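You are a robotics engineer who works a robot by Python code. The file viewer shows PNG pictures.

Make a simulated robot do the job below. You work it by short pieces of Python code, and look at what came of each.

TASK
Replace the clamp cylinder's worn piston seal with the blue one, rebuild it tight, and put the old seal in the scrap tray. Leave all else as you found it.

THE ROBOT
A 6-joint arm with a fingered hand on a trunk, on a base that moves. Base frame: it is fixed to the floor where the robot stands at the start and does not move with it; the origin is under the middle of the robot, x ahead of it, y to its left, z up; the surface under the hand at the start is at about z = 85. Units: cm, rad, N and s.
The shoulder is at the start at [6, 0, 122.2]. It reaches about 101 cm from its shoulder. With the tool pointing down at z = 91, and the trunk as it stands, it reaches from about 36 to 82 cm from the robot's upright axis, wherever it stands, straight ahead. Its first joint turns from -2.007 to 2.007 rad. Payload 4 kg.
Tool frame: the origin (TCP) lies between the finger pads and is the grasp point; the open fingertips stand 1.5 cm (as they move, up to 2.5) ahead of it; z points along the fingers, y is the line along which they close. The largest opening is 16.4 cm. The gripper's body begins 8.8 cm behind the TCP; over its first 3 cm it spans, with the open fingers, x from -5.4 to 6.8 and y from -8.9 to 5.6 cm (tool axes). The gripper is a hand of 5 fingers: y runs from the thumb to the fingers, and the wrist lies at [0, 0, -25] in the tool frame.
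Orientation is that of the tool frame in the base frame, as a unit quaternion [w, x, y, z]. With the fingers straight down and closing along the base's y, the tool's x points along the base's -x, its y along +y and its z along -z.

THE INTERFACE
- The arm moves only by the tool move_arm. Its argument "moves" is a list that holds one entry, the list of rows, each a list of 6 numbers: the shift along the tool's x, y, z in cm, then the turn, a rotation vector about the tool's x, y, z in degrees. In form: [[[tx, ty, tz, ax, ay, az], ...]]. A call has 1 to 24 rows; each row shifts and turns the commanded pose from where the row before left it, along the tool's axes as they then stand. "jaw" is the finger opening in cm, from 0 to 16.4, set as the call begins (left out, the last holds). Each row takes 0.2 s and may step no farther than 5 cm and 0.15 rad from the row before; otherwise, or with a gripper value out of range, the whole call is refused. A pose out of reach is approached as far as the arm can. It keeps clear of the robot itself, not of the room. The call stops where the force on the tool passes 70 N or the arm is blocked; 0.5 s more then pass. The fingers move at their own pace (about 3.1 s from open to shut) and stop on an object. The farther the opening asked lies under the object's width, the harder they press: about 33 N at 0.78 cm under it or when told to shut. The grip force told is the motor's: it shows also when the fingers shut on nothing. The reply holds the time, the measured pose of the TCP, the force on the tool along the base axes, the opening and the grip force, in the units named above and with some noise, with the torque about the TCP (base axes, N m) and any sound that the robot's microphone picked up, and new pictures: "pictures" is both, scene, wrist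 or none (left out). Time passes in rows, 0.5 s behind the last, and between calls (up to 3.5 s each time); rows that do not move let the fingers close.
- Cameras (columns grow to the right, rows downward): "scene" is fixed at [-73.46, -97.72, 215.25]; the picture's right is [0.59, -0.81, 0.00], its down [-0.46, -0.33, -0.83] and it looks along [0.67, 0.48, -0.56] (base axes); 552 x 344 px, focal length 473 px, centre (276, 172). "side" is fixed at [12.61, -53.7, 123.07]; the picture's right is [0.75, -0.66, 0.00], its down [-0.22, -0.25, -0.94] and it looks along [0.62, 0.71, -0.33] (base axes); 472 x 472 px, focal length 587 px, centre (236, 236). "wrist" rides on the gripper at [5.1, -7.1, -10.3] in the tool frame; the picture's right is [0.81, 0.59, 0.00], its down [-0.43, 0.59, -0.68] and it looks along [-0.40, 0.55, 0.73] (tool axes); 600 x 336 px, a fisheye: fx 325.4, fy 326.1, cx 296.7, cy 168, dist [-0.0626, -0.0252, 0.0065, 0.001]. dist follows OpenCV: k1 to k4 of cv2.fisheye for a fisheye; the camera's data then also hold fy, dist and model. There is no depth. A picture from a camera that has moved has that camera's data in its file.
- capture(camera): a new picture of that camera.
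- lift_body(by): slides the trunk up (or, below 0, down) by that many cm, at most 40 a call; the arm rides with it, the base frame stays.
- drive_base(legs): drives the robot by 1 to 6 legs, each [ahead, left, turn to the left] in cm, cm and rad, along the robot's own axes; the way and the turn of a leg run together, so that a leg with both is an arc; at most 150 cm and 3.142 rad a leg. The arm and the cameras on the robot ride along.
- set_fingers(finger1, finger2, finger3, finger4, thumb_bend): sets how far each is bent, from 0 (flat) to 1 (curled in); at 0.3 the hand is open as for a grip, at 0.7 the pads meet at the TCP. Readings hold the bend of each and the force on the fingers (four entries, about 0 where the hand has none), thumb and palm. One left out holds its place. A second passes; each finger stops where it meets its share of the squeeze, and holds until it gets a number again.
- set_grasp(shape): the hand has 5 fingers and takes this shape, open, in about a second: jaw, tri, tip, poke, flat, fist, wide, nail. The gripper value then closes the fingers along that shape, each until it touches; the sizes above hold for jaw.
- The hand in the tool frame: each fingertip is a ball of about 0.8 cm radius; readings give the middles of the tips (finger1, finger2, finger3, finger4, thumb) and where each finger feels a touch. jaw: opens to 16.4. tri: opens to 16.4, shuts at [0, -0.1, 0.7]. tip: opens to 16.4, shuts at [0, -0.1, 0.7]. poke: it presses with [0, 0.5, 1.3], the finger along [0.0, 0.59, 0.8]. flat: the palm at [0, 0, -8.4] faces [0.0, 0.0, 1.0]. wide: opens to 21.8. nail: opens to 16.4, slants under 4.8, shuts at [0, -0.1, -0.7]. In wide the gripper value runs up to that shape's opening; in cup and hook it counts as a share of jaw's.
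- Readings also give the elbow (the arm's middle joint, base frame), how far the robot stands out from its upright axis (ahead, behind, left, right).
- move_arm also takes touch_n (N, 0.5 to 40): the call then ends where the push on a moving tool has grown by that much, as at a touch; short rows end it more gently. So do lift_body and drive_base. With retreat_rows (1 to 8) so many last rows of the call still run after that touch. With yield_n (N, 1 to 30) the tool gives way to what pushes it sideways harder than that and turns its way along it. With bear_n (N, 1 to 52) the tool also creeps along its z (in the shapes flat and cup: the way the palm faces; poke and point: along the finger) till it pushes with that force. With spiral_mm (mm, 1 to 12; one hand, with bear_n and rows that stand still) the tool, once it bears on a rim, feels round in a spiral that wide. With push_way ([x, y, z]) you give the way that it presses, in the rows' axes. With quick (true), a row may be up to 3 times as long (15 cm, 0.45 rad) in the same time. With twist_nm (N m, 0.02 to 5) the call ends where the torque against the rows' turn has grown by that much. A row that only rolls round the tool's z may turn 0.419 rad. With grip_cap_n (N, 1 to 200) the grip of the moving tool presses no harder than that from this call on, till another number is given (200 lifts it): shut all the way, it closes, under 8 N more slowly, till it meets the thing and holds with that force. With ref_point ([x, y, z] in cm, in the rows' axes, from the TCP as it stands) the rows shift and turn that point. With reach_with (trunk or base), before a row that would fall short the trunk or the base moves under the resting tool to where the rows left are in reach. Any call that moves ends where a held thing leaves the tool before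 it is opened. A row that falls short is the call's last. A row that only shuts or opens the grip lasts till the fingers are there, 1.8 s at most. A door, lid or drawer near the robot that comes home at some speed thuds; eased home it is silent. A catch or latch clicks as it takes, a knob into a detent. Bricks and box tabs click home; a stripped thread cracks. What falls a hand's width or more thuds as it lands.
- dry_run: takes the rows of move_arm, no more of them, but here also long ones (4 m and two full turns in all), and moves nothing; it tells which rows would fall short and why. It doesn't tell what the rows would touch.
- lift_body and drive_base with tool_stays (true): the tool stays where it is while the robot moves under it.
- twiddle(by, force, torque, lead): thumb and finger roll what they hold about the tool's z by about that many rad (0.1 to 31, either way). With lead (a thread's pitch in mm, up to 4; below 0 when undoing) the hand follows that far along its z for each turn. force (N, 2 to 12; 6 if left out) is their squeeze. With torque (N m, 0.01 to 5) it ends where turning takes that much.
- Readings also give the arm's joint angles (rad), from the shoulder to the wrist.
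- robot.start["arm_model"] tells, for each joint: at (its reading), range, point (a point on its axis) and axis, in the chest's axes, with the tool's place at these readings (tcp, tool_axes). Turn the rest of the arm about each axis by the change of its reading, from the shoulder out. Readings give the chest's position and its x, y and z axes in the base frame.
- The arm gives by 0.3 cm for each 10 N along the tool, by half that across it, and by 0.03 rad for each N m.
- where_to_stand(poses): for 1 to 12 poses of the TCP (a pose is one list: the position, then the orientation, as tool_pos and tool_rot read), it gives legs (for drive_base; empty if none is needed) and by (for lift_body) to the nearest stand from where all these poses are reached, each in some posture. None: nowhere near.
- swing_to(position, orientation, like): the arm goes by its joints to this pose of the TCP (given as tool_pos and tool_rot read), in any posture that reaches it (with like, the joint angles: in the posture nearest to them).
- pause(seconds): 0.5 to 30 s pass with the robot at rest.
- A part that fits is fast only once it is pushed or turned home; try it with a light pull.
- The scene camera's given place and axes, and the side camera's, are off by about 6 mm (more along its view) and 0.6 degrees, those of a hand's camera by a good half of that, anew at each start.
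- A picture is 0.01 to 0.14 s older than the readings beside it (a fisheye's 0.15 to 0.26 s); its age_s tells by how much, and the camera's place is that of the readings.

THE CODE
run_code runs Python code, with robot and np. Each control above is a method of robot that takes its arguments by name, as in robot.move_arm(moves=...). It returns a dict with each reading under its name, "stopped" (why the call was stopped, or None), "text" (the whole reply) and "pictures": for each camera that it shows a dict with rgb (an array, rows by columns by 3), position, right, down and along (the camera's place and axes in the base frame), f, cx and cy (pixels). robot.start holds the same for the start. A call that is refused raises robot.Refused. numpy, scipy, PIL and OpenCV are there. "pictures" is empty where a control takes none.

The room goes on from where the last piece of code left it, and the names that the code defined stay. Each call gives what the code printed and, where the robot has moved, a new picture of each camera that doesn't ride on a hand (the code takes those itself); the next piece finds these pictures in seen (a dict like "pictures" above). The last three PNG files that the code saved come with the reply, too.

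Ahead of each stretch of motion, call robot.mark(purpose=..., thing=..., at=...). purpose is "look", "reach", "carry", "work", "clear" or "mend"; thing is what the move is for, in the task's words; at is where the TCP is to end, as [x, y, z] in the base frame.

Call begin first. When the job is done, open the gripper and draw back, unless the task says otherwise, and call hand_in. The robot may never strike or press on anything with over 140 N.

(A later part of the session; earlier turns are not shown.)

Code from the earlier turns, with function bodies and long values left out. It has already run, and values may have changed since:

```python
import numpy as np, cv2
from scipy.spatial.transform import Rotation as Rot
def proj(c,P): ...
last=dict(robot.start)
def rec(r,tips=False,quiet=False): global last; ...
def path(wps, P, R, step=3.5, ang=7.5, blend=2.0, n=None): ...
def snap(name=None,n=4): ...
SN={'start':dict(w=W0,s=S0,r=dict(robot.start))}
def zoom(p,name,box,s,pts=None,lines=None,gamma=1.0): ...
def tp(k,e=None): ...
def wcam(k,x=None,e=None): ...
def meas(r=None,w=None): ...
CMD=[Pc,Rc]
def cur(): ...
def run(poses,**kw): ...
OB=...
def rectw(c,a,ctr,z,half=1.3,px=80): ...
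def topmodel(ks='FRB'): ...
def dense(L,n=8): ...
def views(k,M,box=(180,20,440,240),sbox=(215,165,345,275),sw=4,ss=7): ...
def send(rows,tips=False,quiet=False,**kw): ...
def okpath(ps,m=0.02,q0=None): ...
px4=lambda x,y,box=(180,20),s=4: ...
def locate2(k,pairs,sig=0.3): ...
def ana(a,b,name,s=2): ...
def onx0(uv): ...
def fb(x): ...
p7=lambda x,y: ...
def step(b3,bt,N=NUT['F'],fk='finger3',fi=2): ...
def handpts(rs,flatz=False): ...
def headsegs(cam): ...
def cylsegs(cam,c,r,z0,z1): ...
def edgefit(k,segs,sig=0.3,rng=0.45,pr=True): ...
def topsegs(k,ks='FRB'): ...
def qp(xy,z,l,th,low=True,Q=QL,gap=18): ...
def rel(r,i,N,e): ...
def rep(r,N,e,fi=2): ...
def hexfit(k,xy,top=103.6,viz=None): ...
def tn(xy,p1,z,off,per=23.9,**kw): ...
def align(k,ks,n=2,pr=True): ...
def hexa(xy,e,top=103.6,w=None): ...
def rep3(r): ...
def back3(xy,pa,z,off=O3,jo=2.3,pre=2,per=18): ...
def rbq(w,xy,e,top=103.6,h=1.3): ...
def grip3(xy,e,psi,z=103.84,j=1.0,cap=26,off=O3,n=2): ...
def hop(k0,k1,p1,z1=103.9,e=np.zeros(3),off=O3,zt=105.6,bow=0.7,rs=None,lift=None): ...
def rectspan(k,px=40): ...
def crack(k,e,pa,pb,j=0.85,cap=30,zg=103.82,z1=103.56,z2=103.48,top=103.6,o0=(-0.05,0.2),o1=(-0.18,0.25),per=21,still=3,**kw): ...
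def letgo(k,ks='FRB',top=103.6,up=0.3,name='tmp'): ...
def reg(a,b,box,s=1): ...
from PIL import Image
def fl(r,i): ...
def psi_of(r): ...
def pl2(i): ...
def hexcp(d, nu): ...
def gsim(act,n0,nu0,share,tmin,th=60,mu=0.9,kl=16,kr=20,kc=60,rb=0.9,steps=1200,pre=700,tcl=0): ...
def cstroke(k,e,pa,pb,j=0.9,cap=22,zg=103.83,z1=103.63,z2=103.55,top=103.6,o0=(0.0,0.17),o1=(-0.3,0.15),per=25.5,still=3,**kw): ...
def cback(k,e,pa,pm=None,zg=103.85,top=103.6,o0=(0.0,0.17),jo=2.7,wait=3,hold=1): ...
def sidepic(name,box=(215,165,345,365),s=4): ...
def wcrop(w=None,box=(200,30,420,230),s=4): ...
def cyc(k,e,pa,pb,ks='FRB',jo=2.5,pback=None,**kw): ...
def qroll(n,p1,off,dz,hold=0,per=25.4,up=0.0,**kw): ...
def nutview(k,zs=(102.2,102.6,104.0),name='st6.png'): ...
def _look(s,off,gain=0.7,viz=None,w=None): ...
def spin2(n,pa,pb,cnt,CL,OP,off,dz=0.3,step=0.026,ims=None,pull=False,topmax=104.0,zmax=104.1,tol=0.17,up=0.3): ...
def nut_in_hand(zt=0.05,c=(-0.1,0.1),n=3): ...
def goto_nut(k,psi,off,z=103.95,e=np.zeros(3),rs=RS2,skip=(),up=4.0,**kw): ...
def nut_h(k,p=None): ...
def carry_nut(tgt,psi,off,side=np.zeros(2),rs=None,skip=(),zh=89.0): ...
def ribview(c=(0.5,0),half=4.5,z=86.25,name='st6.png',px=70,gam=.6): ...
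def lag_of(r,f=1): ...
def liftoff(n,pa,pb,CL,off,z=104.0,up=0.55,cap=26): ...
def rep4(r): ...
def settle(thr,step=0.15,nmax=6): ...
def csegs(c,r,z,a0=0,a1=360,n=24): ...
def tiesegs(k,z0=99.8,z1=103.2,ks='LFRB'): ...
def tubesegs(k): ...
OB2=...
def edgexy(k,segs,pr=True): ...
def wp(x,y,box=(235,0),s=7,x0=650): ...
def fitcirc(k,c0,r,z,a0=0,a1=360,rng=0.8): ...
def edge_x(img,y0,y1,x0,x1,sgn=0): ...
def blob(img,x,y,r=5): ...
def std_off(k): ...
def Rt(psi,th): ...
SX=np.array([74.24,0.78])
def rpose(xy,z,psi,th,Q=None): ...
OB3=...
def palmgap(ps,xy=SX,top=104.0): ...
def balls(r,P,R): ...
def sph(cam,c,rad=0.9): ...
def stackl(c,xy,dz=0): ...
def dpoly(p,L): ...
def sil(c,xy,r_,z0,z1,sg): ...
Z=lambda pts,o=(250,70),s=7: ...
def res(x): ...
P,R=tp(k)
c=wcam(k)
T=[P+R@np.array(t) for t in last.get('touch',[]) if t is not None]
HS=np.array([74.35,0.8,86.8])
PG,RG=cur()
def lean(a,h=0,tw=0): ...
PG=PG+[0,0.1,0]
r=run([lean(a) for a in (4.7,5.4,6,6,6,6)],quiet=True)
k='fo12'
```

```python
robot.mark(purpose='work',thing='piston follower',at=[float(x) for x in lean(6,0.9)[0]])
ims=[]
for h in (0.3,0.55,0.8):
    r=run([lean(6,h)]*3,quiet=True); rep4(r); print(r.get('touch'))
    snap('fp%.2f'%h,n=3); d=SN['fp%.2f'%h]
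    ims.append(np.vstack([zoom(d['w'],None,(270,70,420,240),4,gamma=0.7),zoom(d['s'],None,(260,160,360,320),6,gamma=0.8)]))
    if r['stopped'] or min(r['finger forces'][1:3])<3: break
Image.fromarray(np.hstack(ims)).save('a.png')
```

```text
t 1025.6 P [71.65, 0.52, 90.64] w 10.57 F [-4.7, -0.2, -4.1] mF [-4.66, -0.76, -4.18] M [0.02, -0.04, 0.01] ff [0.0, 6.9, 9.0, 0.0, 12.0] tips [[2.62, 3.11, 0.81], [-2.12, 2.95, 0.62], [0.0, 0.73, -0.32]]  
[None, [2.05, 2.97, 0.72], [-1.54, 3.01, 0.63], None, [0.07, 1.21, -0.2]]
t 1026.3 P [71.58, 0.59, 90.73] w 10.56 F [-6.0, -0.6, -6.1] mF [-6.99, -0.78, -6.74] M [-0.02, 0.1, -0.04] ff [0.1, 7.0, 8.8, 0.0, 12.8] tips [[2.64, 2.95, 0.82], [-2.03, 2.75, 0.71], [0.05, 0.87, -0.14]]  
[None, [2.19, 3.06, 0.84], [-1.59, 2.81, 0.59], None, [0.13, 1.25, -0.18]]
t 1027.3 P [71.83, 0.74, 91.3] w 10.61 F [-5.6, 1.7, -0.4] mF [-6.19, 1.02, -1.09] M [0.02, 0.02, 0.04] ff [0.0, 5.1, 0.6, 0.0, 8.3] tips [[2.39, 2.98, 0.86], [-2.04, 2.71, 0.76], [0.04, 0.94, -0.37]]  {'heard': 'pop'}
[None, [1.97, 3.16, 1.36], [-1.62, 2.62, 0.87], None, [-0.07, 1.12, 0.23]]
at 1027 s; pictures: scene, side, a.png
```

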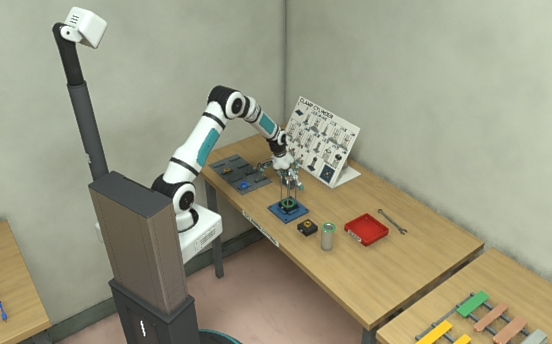

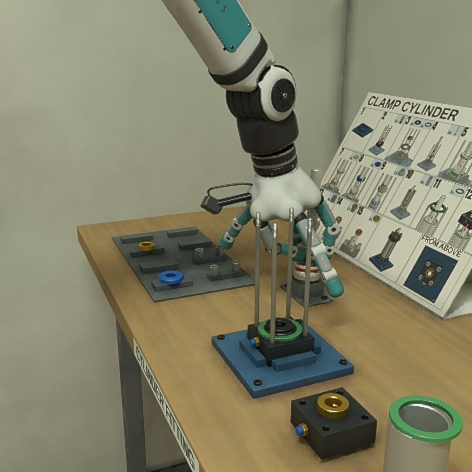

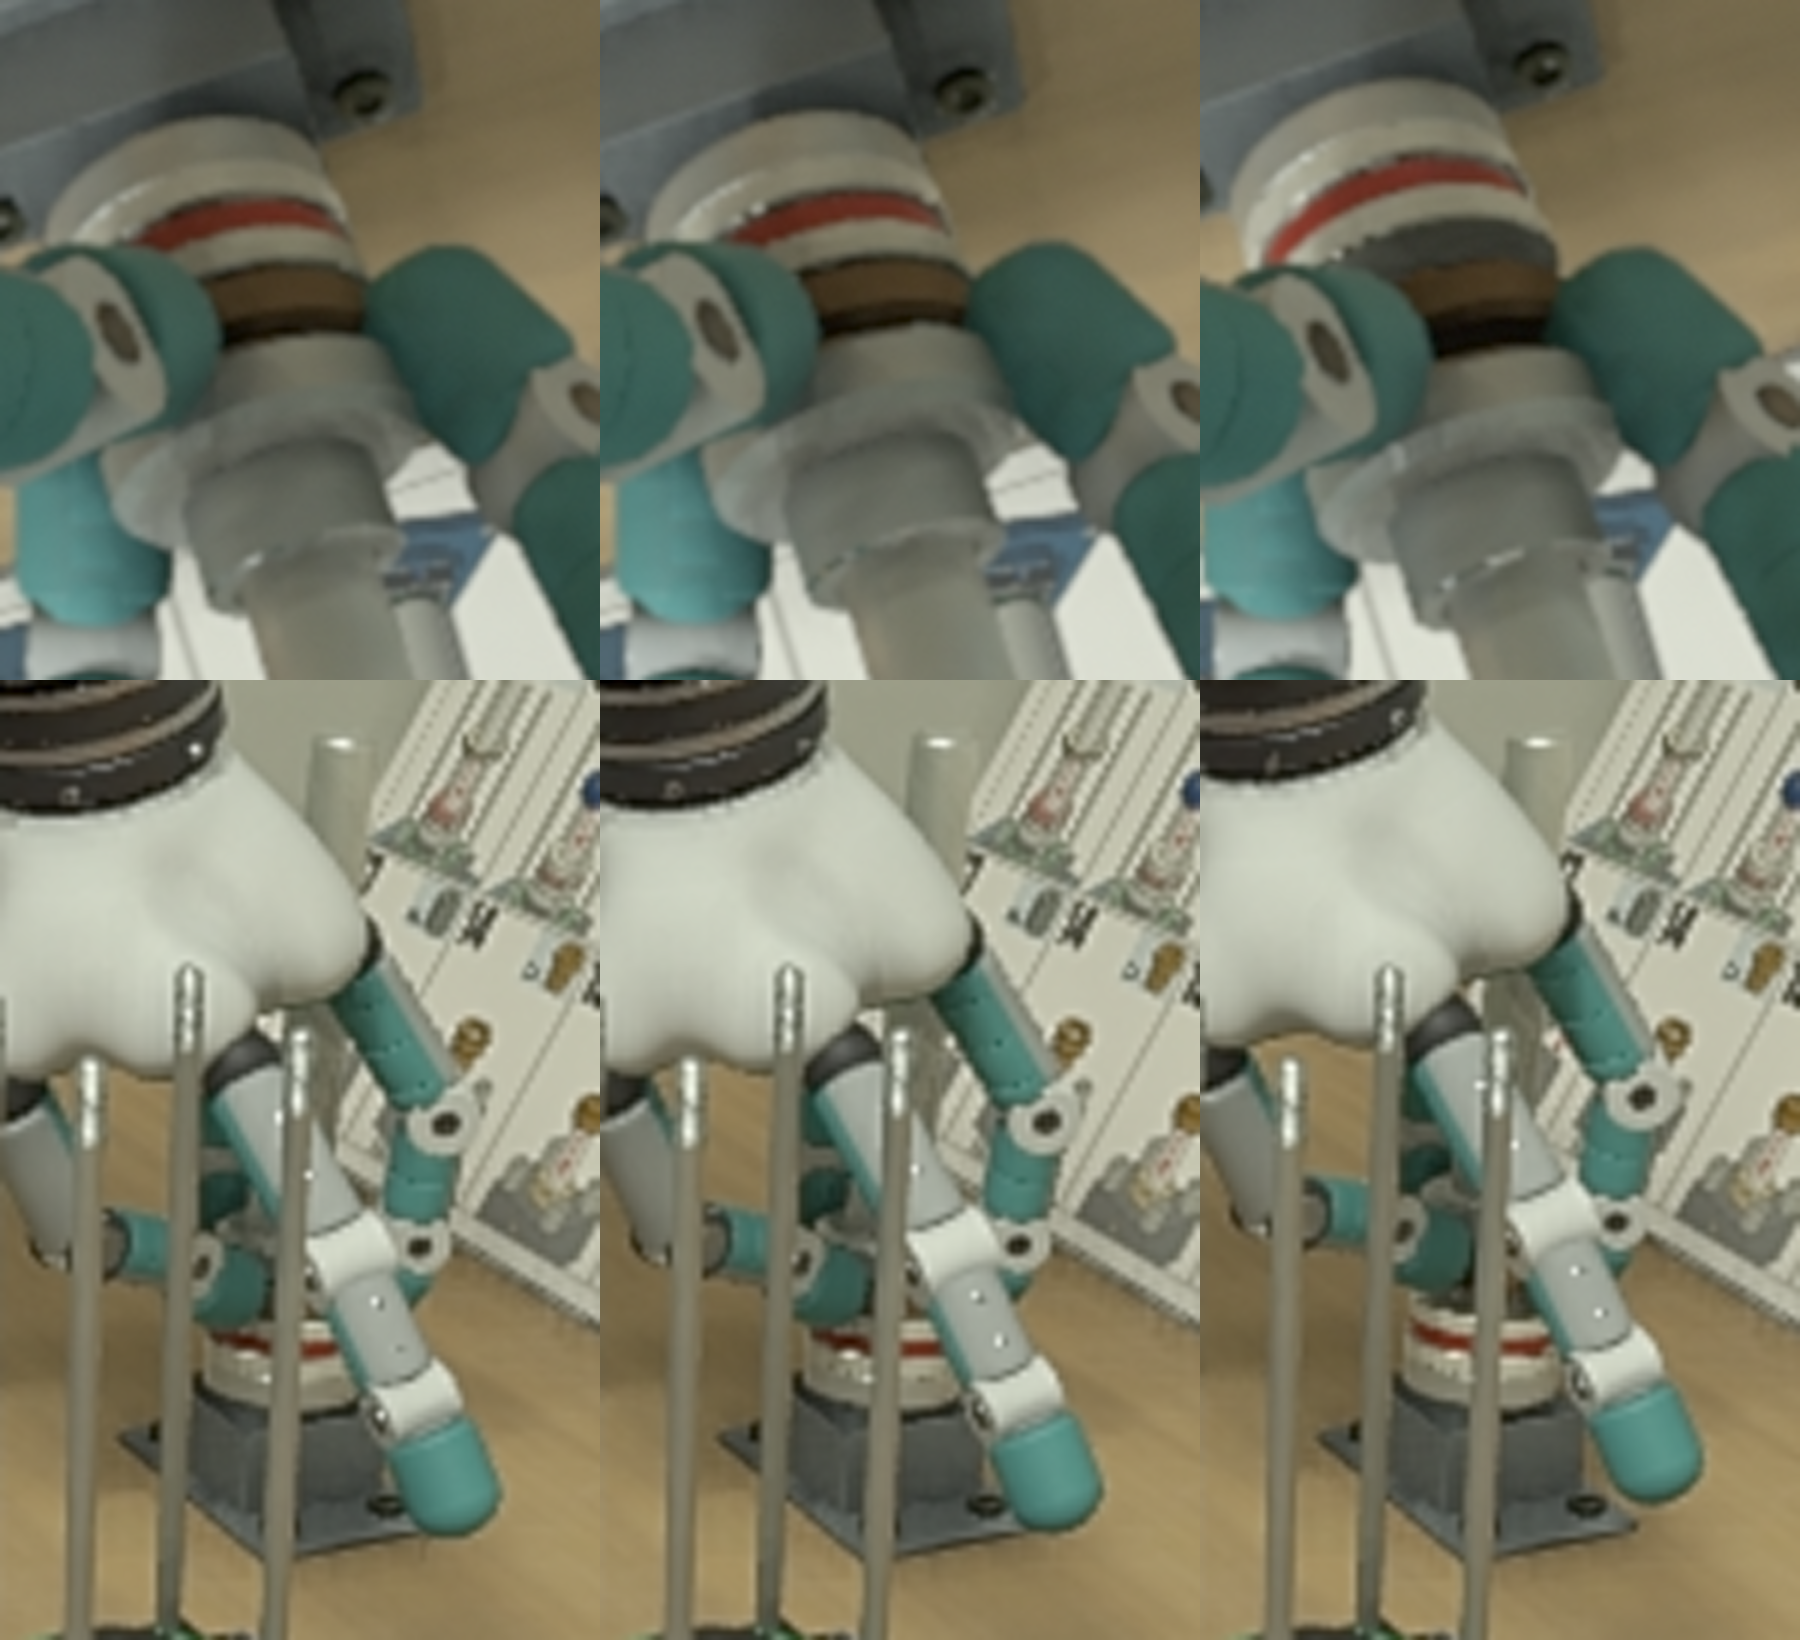

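```python
robot.mark(purpose='carry',thing='piston follower and worn seal',at=[float(x) for x in lean(0,1.0)[0]])
PG=PG+[-0.1,0,0]
r=run([lean(a,h) for a,h in ((5,0.8),(3.5,0.85),(2,0.9),(0.7,0.95),(0,1.0),(0,1.0),(0,1.0),(0,1.0))],quiet=True); rep4(r); print(r.get('touch'),r['finger forces'],r['bend'])
snap('fq0',n=8); k='fq0'; P,R=tp(k); c=wcam(k)
T=[P+R@np.array(t) for t in last.get('touch',[]) if t is not None]; print(np.round(T,2))
zoom(SN[k]['w'],'w0.png',(250,50,420,250),6,pts=proj(c,T),gamma=0.7)
zoom(SN[k]['s'],'s0.png',(260,160,360,320),7,gamma=0.8)
```

```text
t 1029.0 P [71.51, 0.75, 91.29] w 10.62 F [0.7, 0.5, -2.0] mF [0.55, -0.2, -2.15] M [0.08, 0.0, 0.01] ff [0.0, 6.0, 6.2, 0.0, 3.4] tips [[2.43, 2.91, 0.73], [-1.99, 2.58, 0.5], [0.01, 1.05, -0.71]]  
[None, [2.2, 3.06, 1.35], [-1.47, 2.79, 0.65], None, [0.09, 1.2, 0.06]] [0.0, 6.0, 6.2, 0.0, 3.4, 0.0] [0.0, 0.55, 0.58, 0.0, 0.8]
[[74.86  2.89 91.27]
 [74.22 -0.76 91.82]
 [72.58  0.85 91.76]]
at 1029 s; pictures: scene, side, w0.png, s0.png
```

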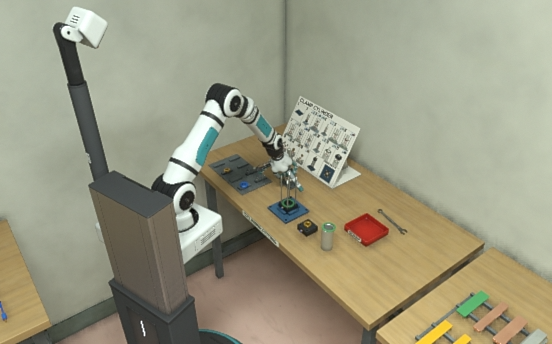

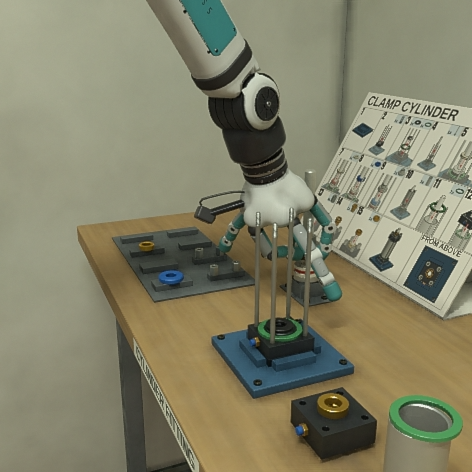

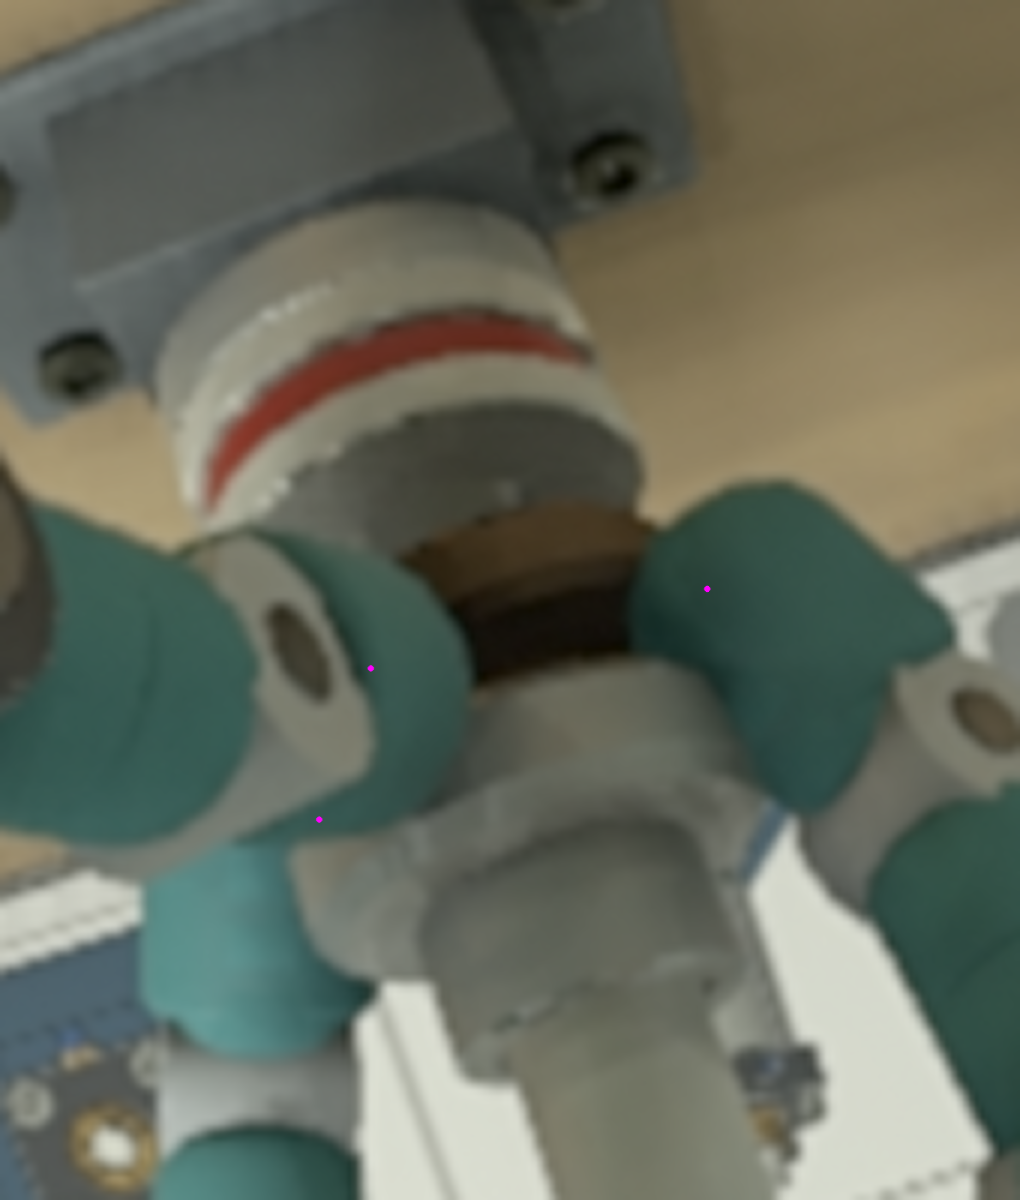

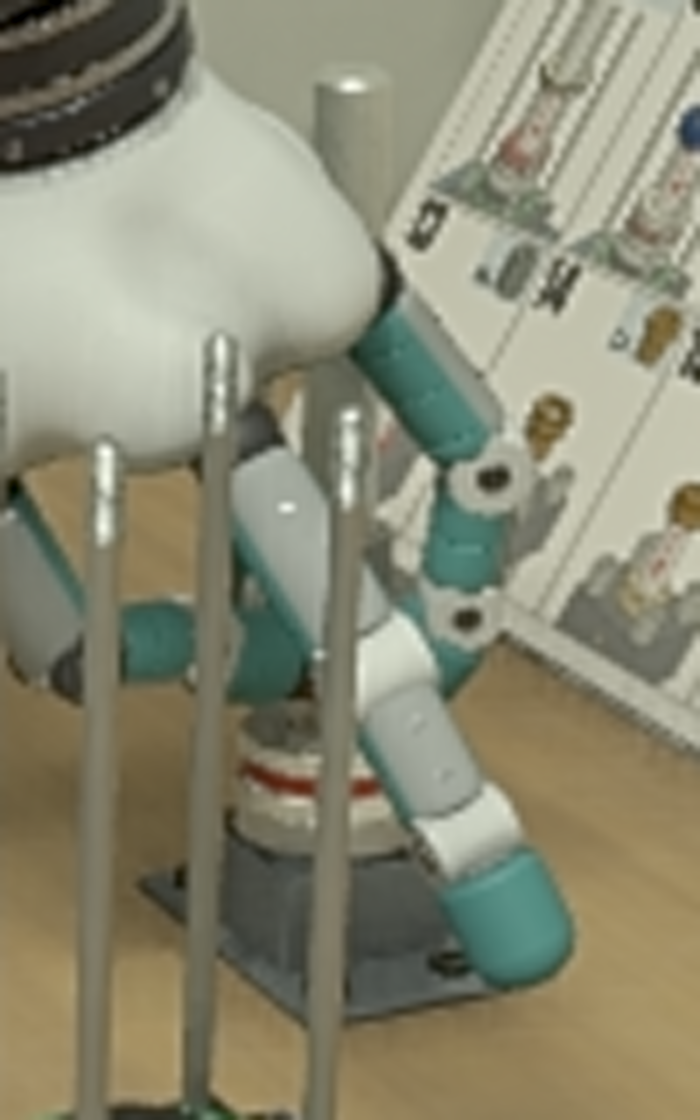

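```python
robot.mark(purpose='mend',thing='worn piston seal',at=[float(x) for x in lean(0,0.55)[0]])
r=run([lean(0,0.8),lean(0,0.55)],quiet=True); rep4(r)
r=rec(robot.set_fingers(finger2=.495,finger3=.495,thumb_bend=.73),quiet=True); rep4(r)
P,R=cur(); P1=lean(0,-0.65)[0]
r=run(path([(P1,R)],P,R,n=3),quiet=True); rep4(r); print(meas()[0],CMD[0])
snap('fq1',n=8); k='fq1'; P,R=tp(k); c=wcam(k)
L=stackl(c,SX+[0.05,-0.05],-0.3)
zoom(SN[k]['w'],'w0.png',(250,70,420,270),6,lines=L[:3]+L[5:6],gamma=0.7)
zoom(SN[k]['s'],'s0.png',(260,160,360,320),7,gamma=0.8)
```

```text
t 1029.7 P [71.4, 0.7, 91.23] w 10.62 F [-1.8, -0.2, 4.5] mF None M [0.09, -0.15, -0.03] ff [0.0, 7.3, 6.7, 0.0, 5.6] tips [[2.43, 2.91, 0.73], [-1.99, 2.58, 0.5], [-0.03, 1.02, -0.75]]  
t 1030.9 P [71.39, 0.64, 90.88] w 10.26 F [0.3, -0.4, -0.5] mF [-0.63, -0.37, 1.13] M [0.0, -0.02, 0.05] ff [0.0, 0.1, 0.0, 0.0, 0.0] tips [[3.08, 4.19, 0.63], [-2.97, 4.19, 0.61], [0.03, -0.26, 0.28]]  
t 1031.8 P [71.29, 0.82, 89.87] w 10.26 F [0.6, 0.7, 0.5] mF None M [0.0, -0.03, 0.02] ff [0.0, 0.0, 0.0, 0.0, 0.0] tips [[3.04, 4.1, 0.71], [-2.97, 4.19, 0.61], [0.03, -0.26, 0.28]]  
[71.4   0.81 89.77] [71.56  0.9  89.8 ]
at 1032 s; pictures: scene, side, w0.png, s0.png
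```

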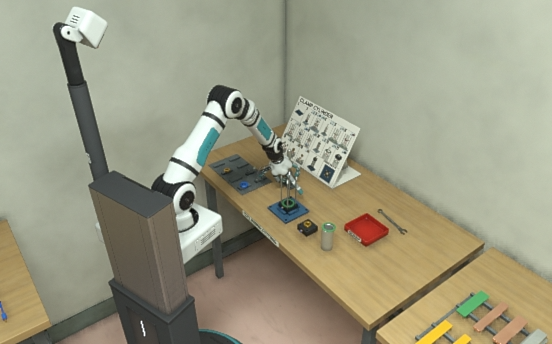

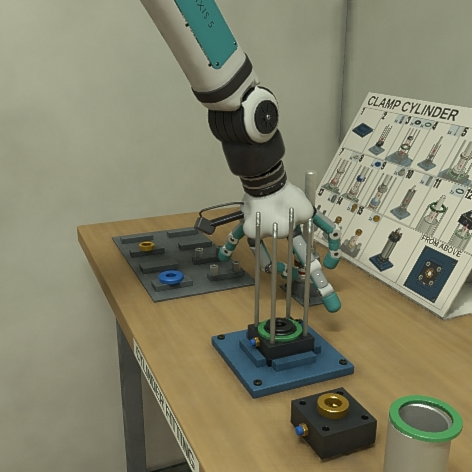

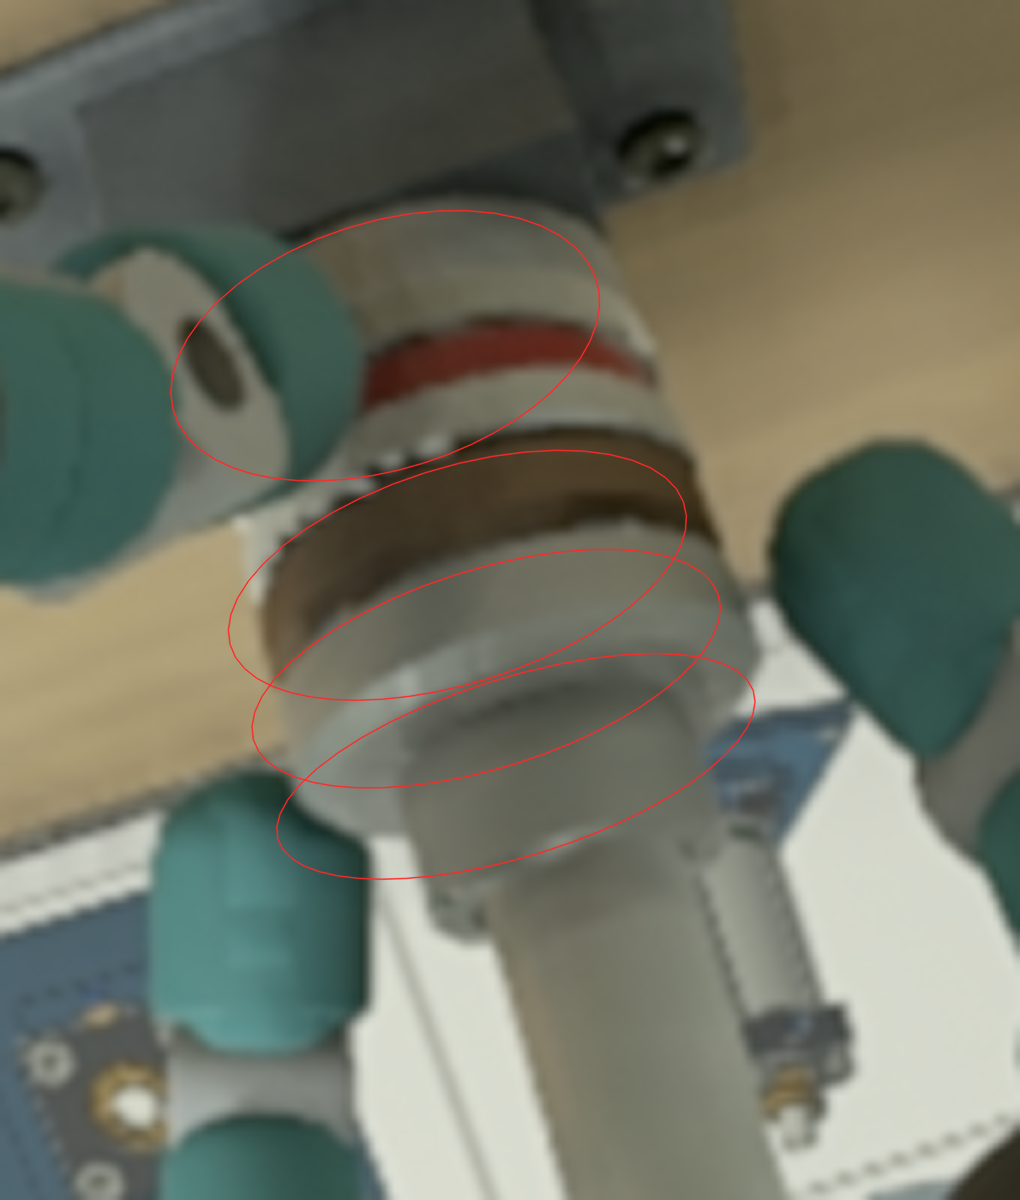

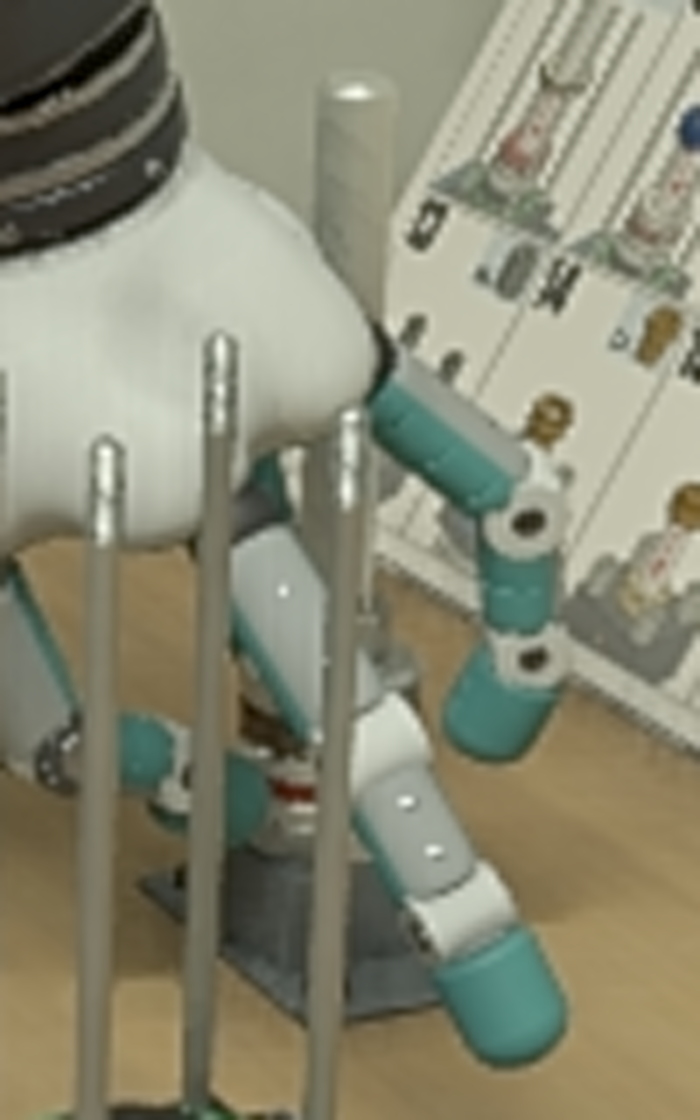

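```python
P,R=cur(); P1=P+[0.22,-0.03,-0.28]
robot.mark(purpose='reach',thing='worn piston seal',at=[float(x) for x in P1])
r=run(path([(P1,R)],P,R,n=2),quiet=True,grip_cap_n=20); rep4(r); print(meas()[0],CMD[0])
r=rec(robot.set_fingers(finger2=.56,finger3=.56,thumb_bend=.8),quiet=True); rep4(r); print(r.get('touch'),r['bend'],r['grasp_force'],r['finger forces'])
snap('fq2',n=6); k='fq2'; P,R=tp(k); c=wcam(k)
T=[P+R@np.array(t) for t in last.get('touch',[]) if t is not None]; print(np.round(T,2))
zoom(SN[k]['w'],'w0.png',(250,70,420,270),6,pts=proj(c,T),gamma=0.7)
```

```text
t 1032.5 P [71.64, 0.73, 89.53] w 10.26 F [-0.3, 0.3, 0.5] mF None M [0.0, -0.01, -0.03] ff [0.1, 0.1, 0.1, 0.1, 0.1] tips [[3.04, 4.1, 0.71], [-2.97, 4.19, 0.61], [0.03, -0.26, 0.28]]  
[71.67  0.75 89.51] [71.78  0.87 89.52]
t 1033.7 P [71.66, 0.72, 89.57] w 10.46 F [-1.1, 0.5, 1.0] mF [-1.53, 0.43, 0.38] M [0.04, -0.08, 0.01] ff [0.1, 5.4, 4.2, 0.0, 5.8] tips [[2.66, 3.32, 0.8], [-2.31, 2.93, 0.66], [-0.01, 0.61, -0.17]]  
[None, [2.03, 3.3, 0.96], [-1.62, 2.92, 0.62], None, [0.0, 1.15, 0.02]] [0.0, 0.53, 0.56, 0.0, 0.78] 8.0 [0.1, 5.4, 4.2, 0.0, 5.8, 0.1]
[[75.08  2.73 89.96]
 [74.48 -0.9  90.13]
 [72.67  0.78 90.01]]
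at 1034 s; pictures: scene, side, w0.png
```

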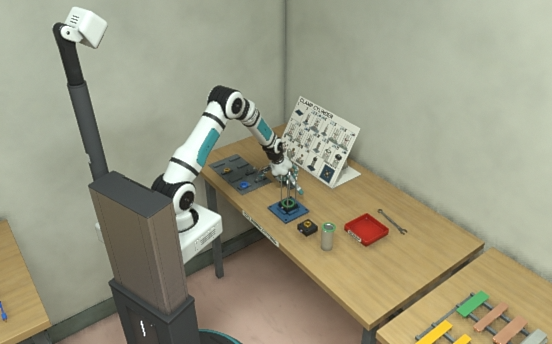

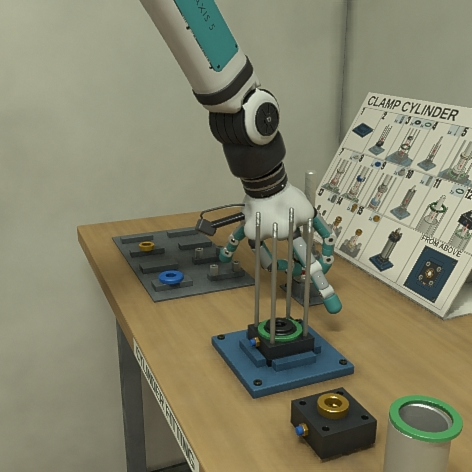

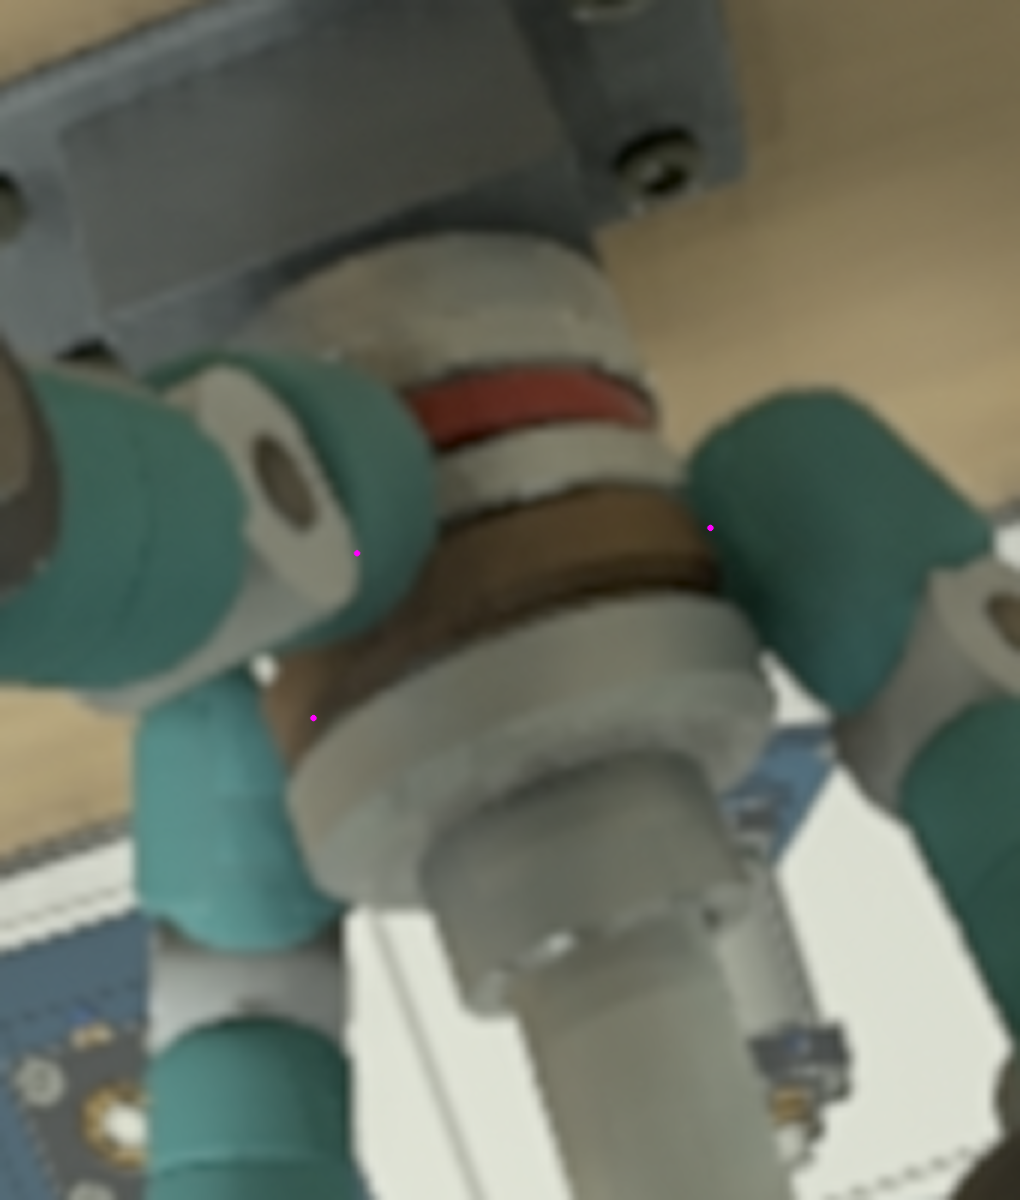

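```python
P,R=cur(); P1=P+[-0.1,0.1,0.35]
robot.mark(purpose='mend',thing='worn piston seal',at=[float(x) for x in P1])
r=rec(robot.set_fingers(finger2=.505,finger3=.505,thumb_bend=.745),quiet=True); rep4(r)
r=run(path([(P1,R)],P,R,n=2),quiet=True); rep4(r); print(meas()[0],CMD[0])
r=rec(robot.set_fingers(finger2=.56,finger3=.56,thumb_bend=.795),quiet=True); rep4(r); print(r.get('touch'),r['bend'],r['grasp_force'],r['finger forces'])
snap('fq3',n=6); k='fq3'; P,R=tp(k); c=wcam(k)
T=[P+R@np.array(t) for t in last.get('touch',[]) if t is not None]; print(np.round(T,2))
zoom(SN[k]['w'],'w0.png',(250,70,420,270),6,pts=proj(c,T),gamma=0.7)
```

```text
t 1034.8 P [71.7, 0.66, 89.46] w 10.28 F [0.4, -0.7, -0.1] mF [-0.4, 0.03, 0.12] M [0.02, 0.04, 0.02] ff [0.0, 0.1, 0.0, 0.1, 0.0] tips [[2.87, 3.97, 0.57], [-2.92, 3.98, 0.61], [-0.06, -0.17, 0.22]]  
t 1035.5 P [71.75, 0.77, 89.77] w 10.28 F [1.0, -0.6, 0.3] mF None M [-0.01, -0.01, 0.01] ff [0.0, 0.0, 0.0, 0.0, 0.0] tips [[2.87, 3.95, 0.72], [-2.92, 3.98, 0.61], [0.02, -0.07, 0.16]]  
[71.7   0.83 89.83] [71.68  0.97 89.87]
t 1036.5 P [71.75, 0.78, 89.8] w 10.46 F [-0.4, 1.0, 0.4] mF [-0.56, 0.37, 0.34] M [0.01, -0.04, -0.01] ff [0.0, 5.8, 4.2, 0.0, 7.1] tips [[2.45, 3.26, 0.81], [-2.43, 3.12, 0.68], [-0.02, 0.41, -0.07]]  
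[None, [1.82, 3.14, 0.63], [-1.77, 2.94, 0.76], None, [0.09, 0.84, 0.08]] [0.0, 0.54, 0.55, 0.0, 0.77] 8.2 [0.0, 5.8, 4.2, 0.0, 7.1, 0.1]
[[74.92  2.56 90.49]
 [74.66 -1.02 90.29]
 [72.53  0.91 90.12]]
at 1037 s; pictures: scene, side, w0.png
```

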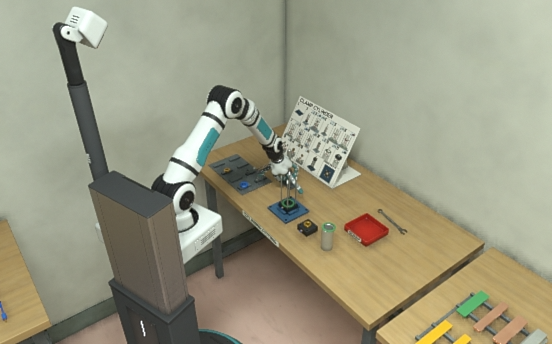

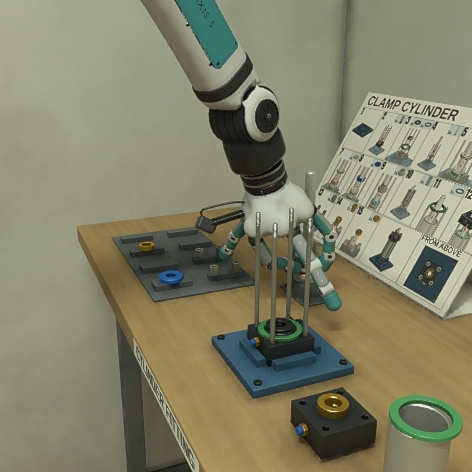

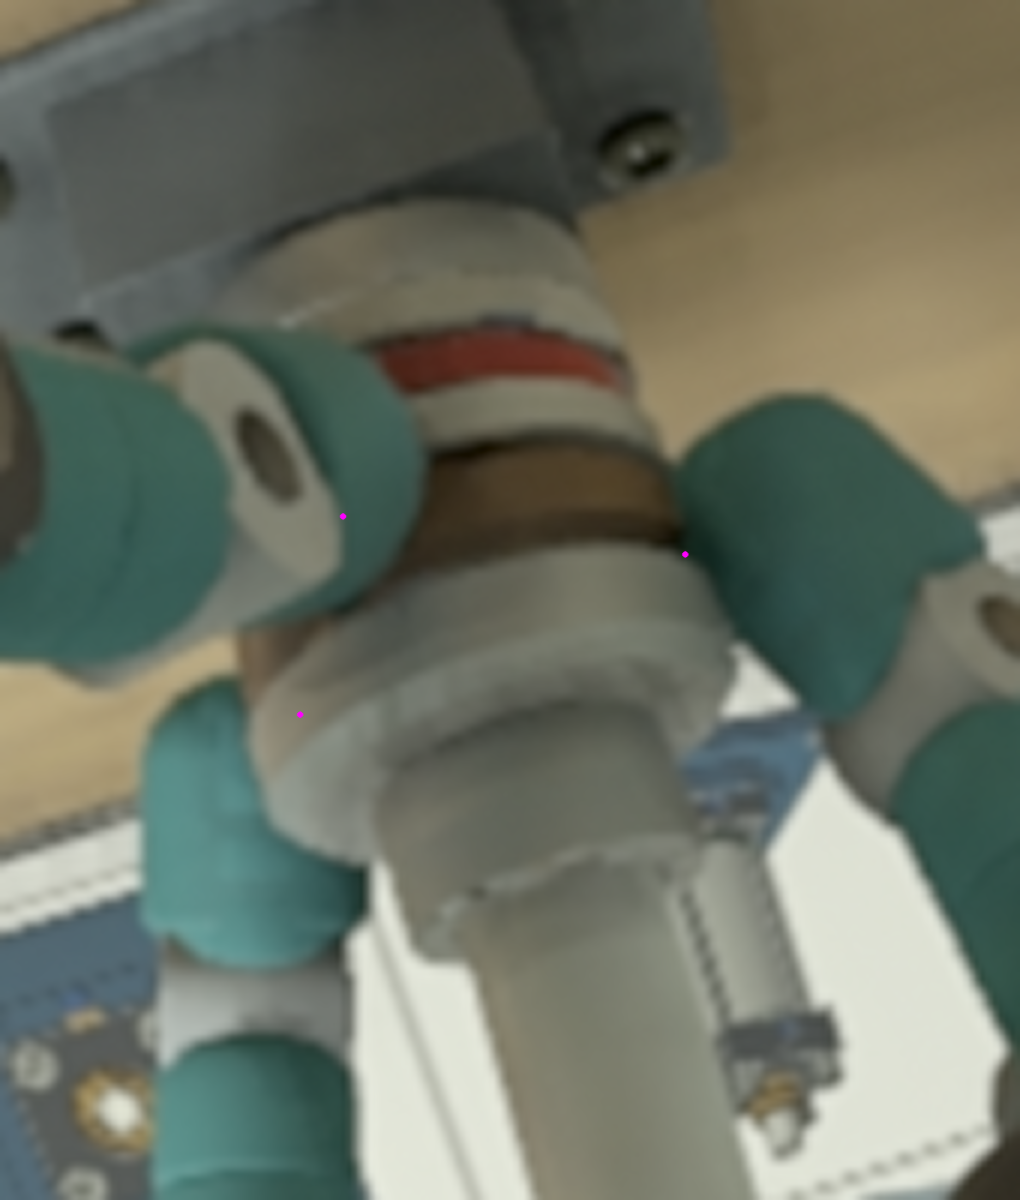

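```python
P,R=cur(); PS0=P.copy()
robot.mark(purpose='carry',thing='worn piston seal with the follower on it',at=[62.0,22.5,88.0])
r=run([(P+[-0.05*min(1,h/0.4),0,h],R) for h in (0.15,0.4,0.8,1.2,1.2,1.2,1.2)],quiet=True); rep4(r); print(r.get('touch'),r['finger forces'])
snap('fq4',n=6); k='fq4'
zoom(SN[k]['w'],'w0.png',(250,50,420,250),6,gamma=0.7)
zoom(SN[k]['s'],'s0.png',(260,160,360,320),6,gamma=0.8)
```

```text
t 1038.0 P [71.56, 0.77, 90.99] w 10.46 F [-0.7, -0.3, -0.4] mF [0.03, 0.12, -0.05] M [-0.01, -0.02, 0.01] ff [0.0, 5.9, 4.6, 0.0, 7.2] tips [[2.45, 3.26, 0.81], [-2.47, 3.03, 0.77], [-0.02, 0.41, -0.07]]  
[None, [1.88, 3.09, 0.73], [-1.78, 2.99, 0.66], None, [0.05, 0.91, 0.13]] [0.0, 5.9, 4.6, 0.0, 7.2, 0.0]
at 1038 s; pictures: scene, side, w0.png, s0.png
```

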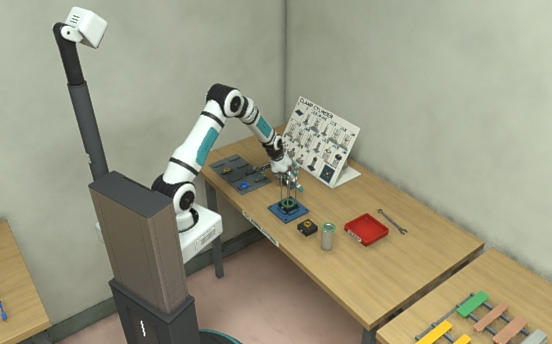

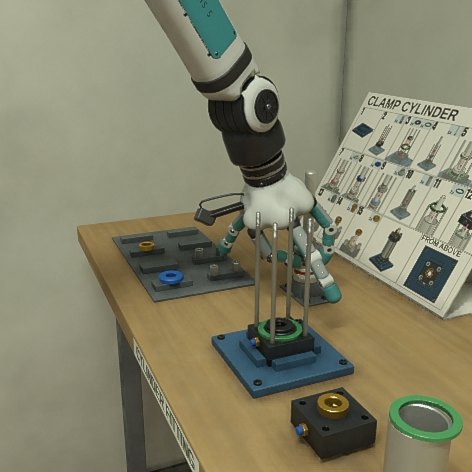

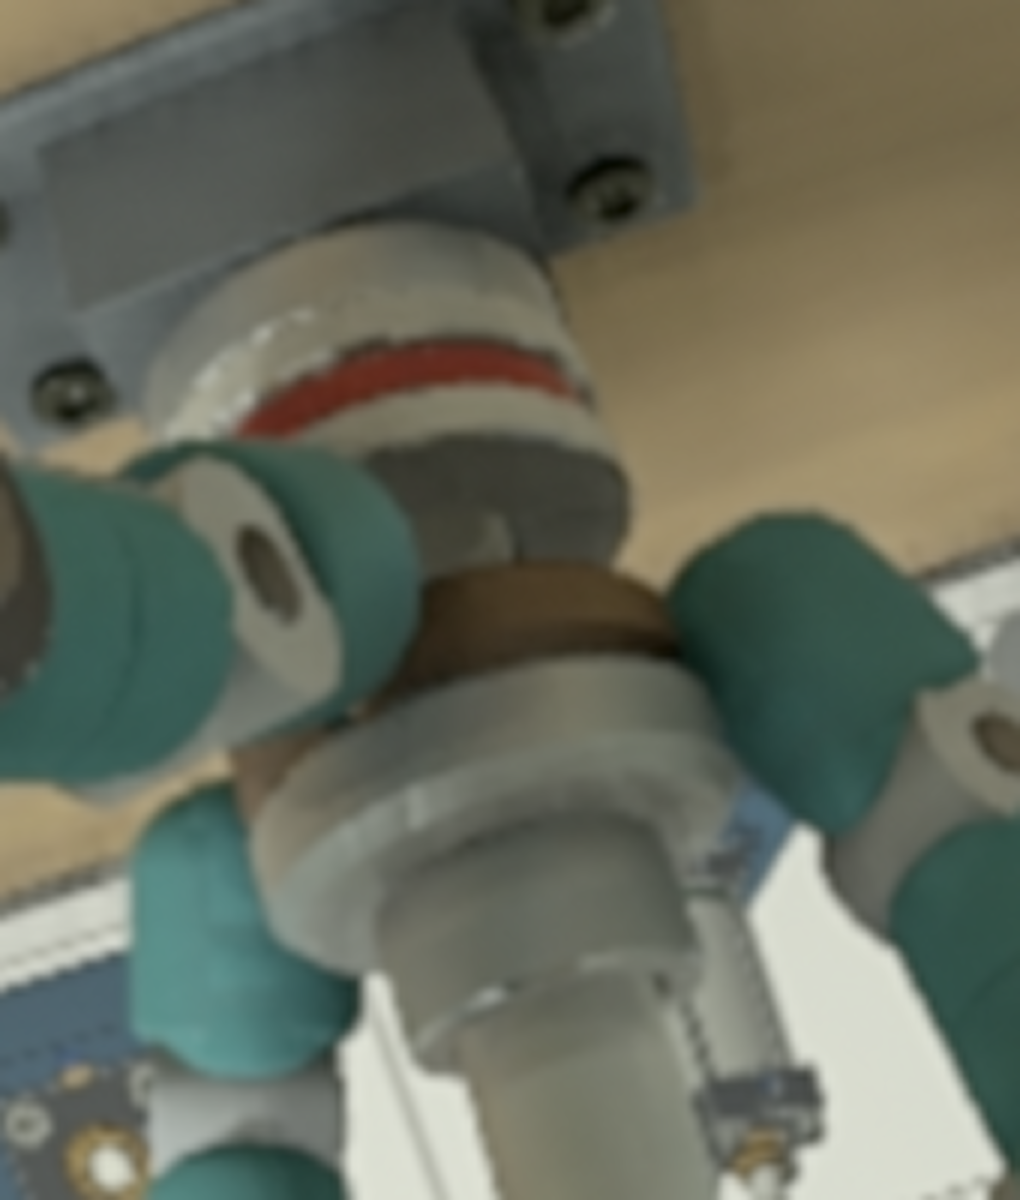

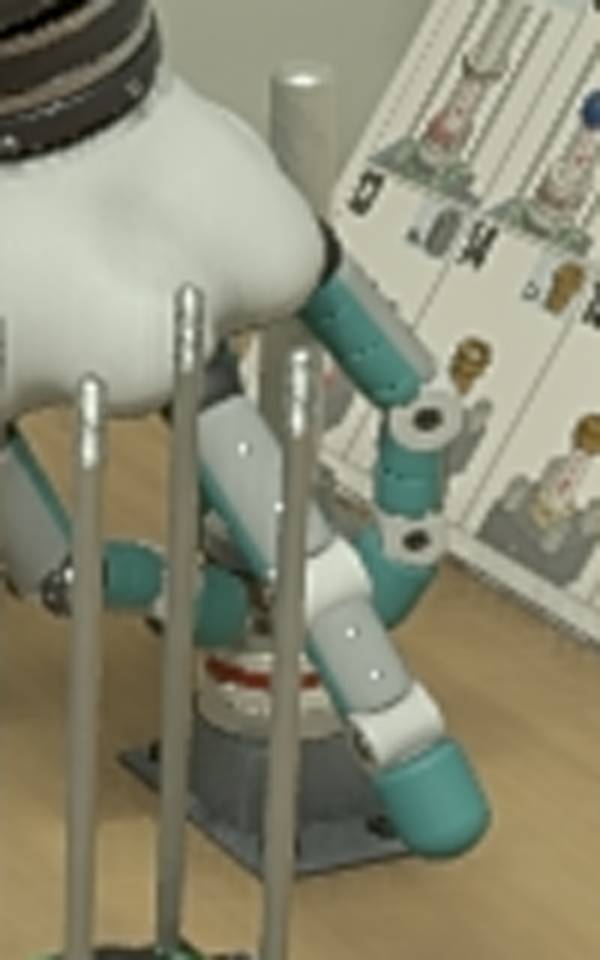

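```python
P,R=cur()
hs=list(np.cumsum([0.5]+[1.0]*13+[0.6,0.4]))
r=run([(P+[0,0,h],R) for h in hs],quiet=True,touch_n=2.5); rep4(r); print(r['finger forces'],CMD[0])
snap('fq5',n=6); k='fq5'
zoom(SN[k]['w'],'w0.png',(0,0,600,336),3,gamma=0.8)
zoom(SN[k]['s'],'s0.png',(240,80,380,320),5,gamma=0.8)
print(OB.keys(),OB2.keys(),OB3.keys())
```

```text
t 1044.3 P [71.34, 0.85, 105.73] w 10.47 F [0.5, -2.1, -0.8] mF None M [0.03, 0.01, 0.0] ff [0.1, 6.0, 4.7, 0.0, 6.9] tips [[2.45, 3.26, 0.81], [-2.47, 3.03, 0.77], [-0.02, 0.41, -0.07]]  
[0.1, 6.0, 4.7, 0.0, 6.9, 0.0] [ 71.63   0.97 105.57]
dict_keys(['rod', 'gland', 'head', 'body', 'port', 'table', 'nL', 'nF', 'nR', 'nB']) dict_keys(['rod', 'table', 'head', 'tube', 'tL', 'tF', 'tR', 'tB']) dict_keys(['rod', 'stack', 'hub', 'stand', 'table', 'cap', 'plate', 'nuts', 'blue', 'nuts2', 'wiper', 'tL', 'tF', 'tR', 'tB'])
at 1044 s; pictures: scene, side, w0.png, s0.png
```

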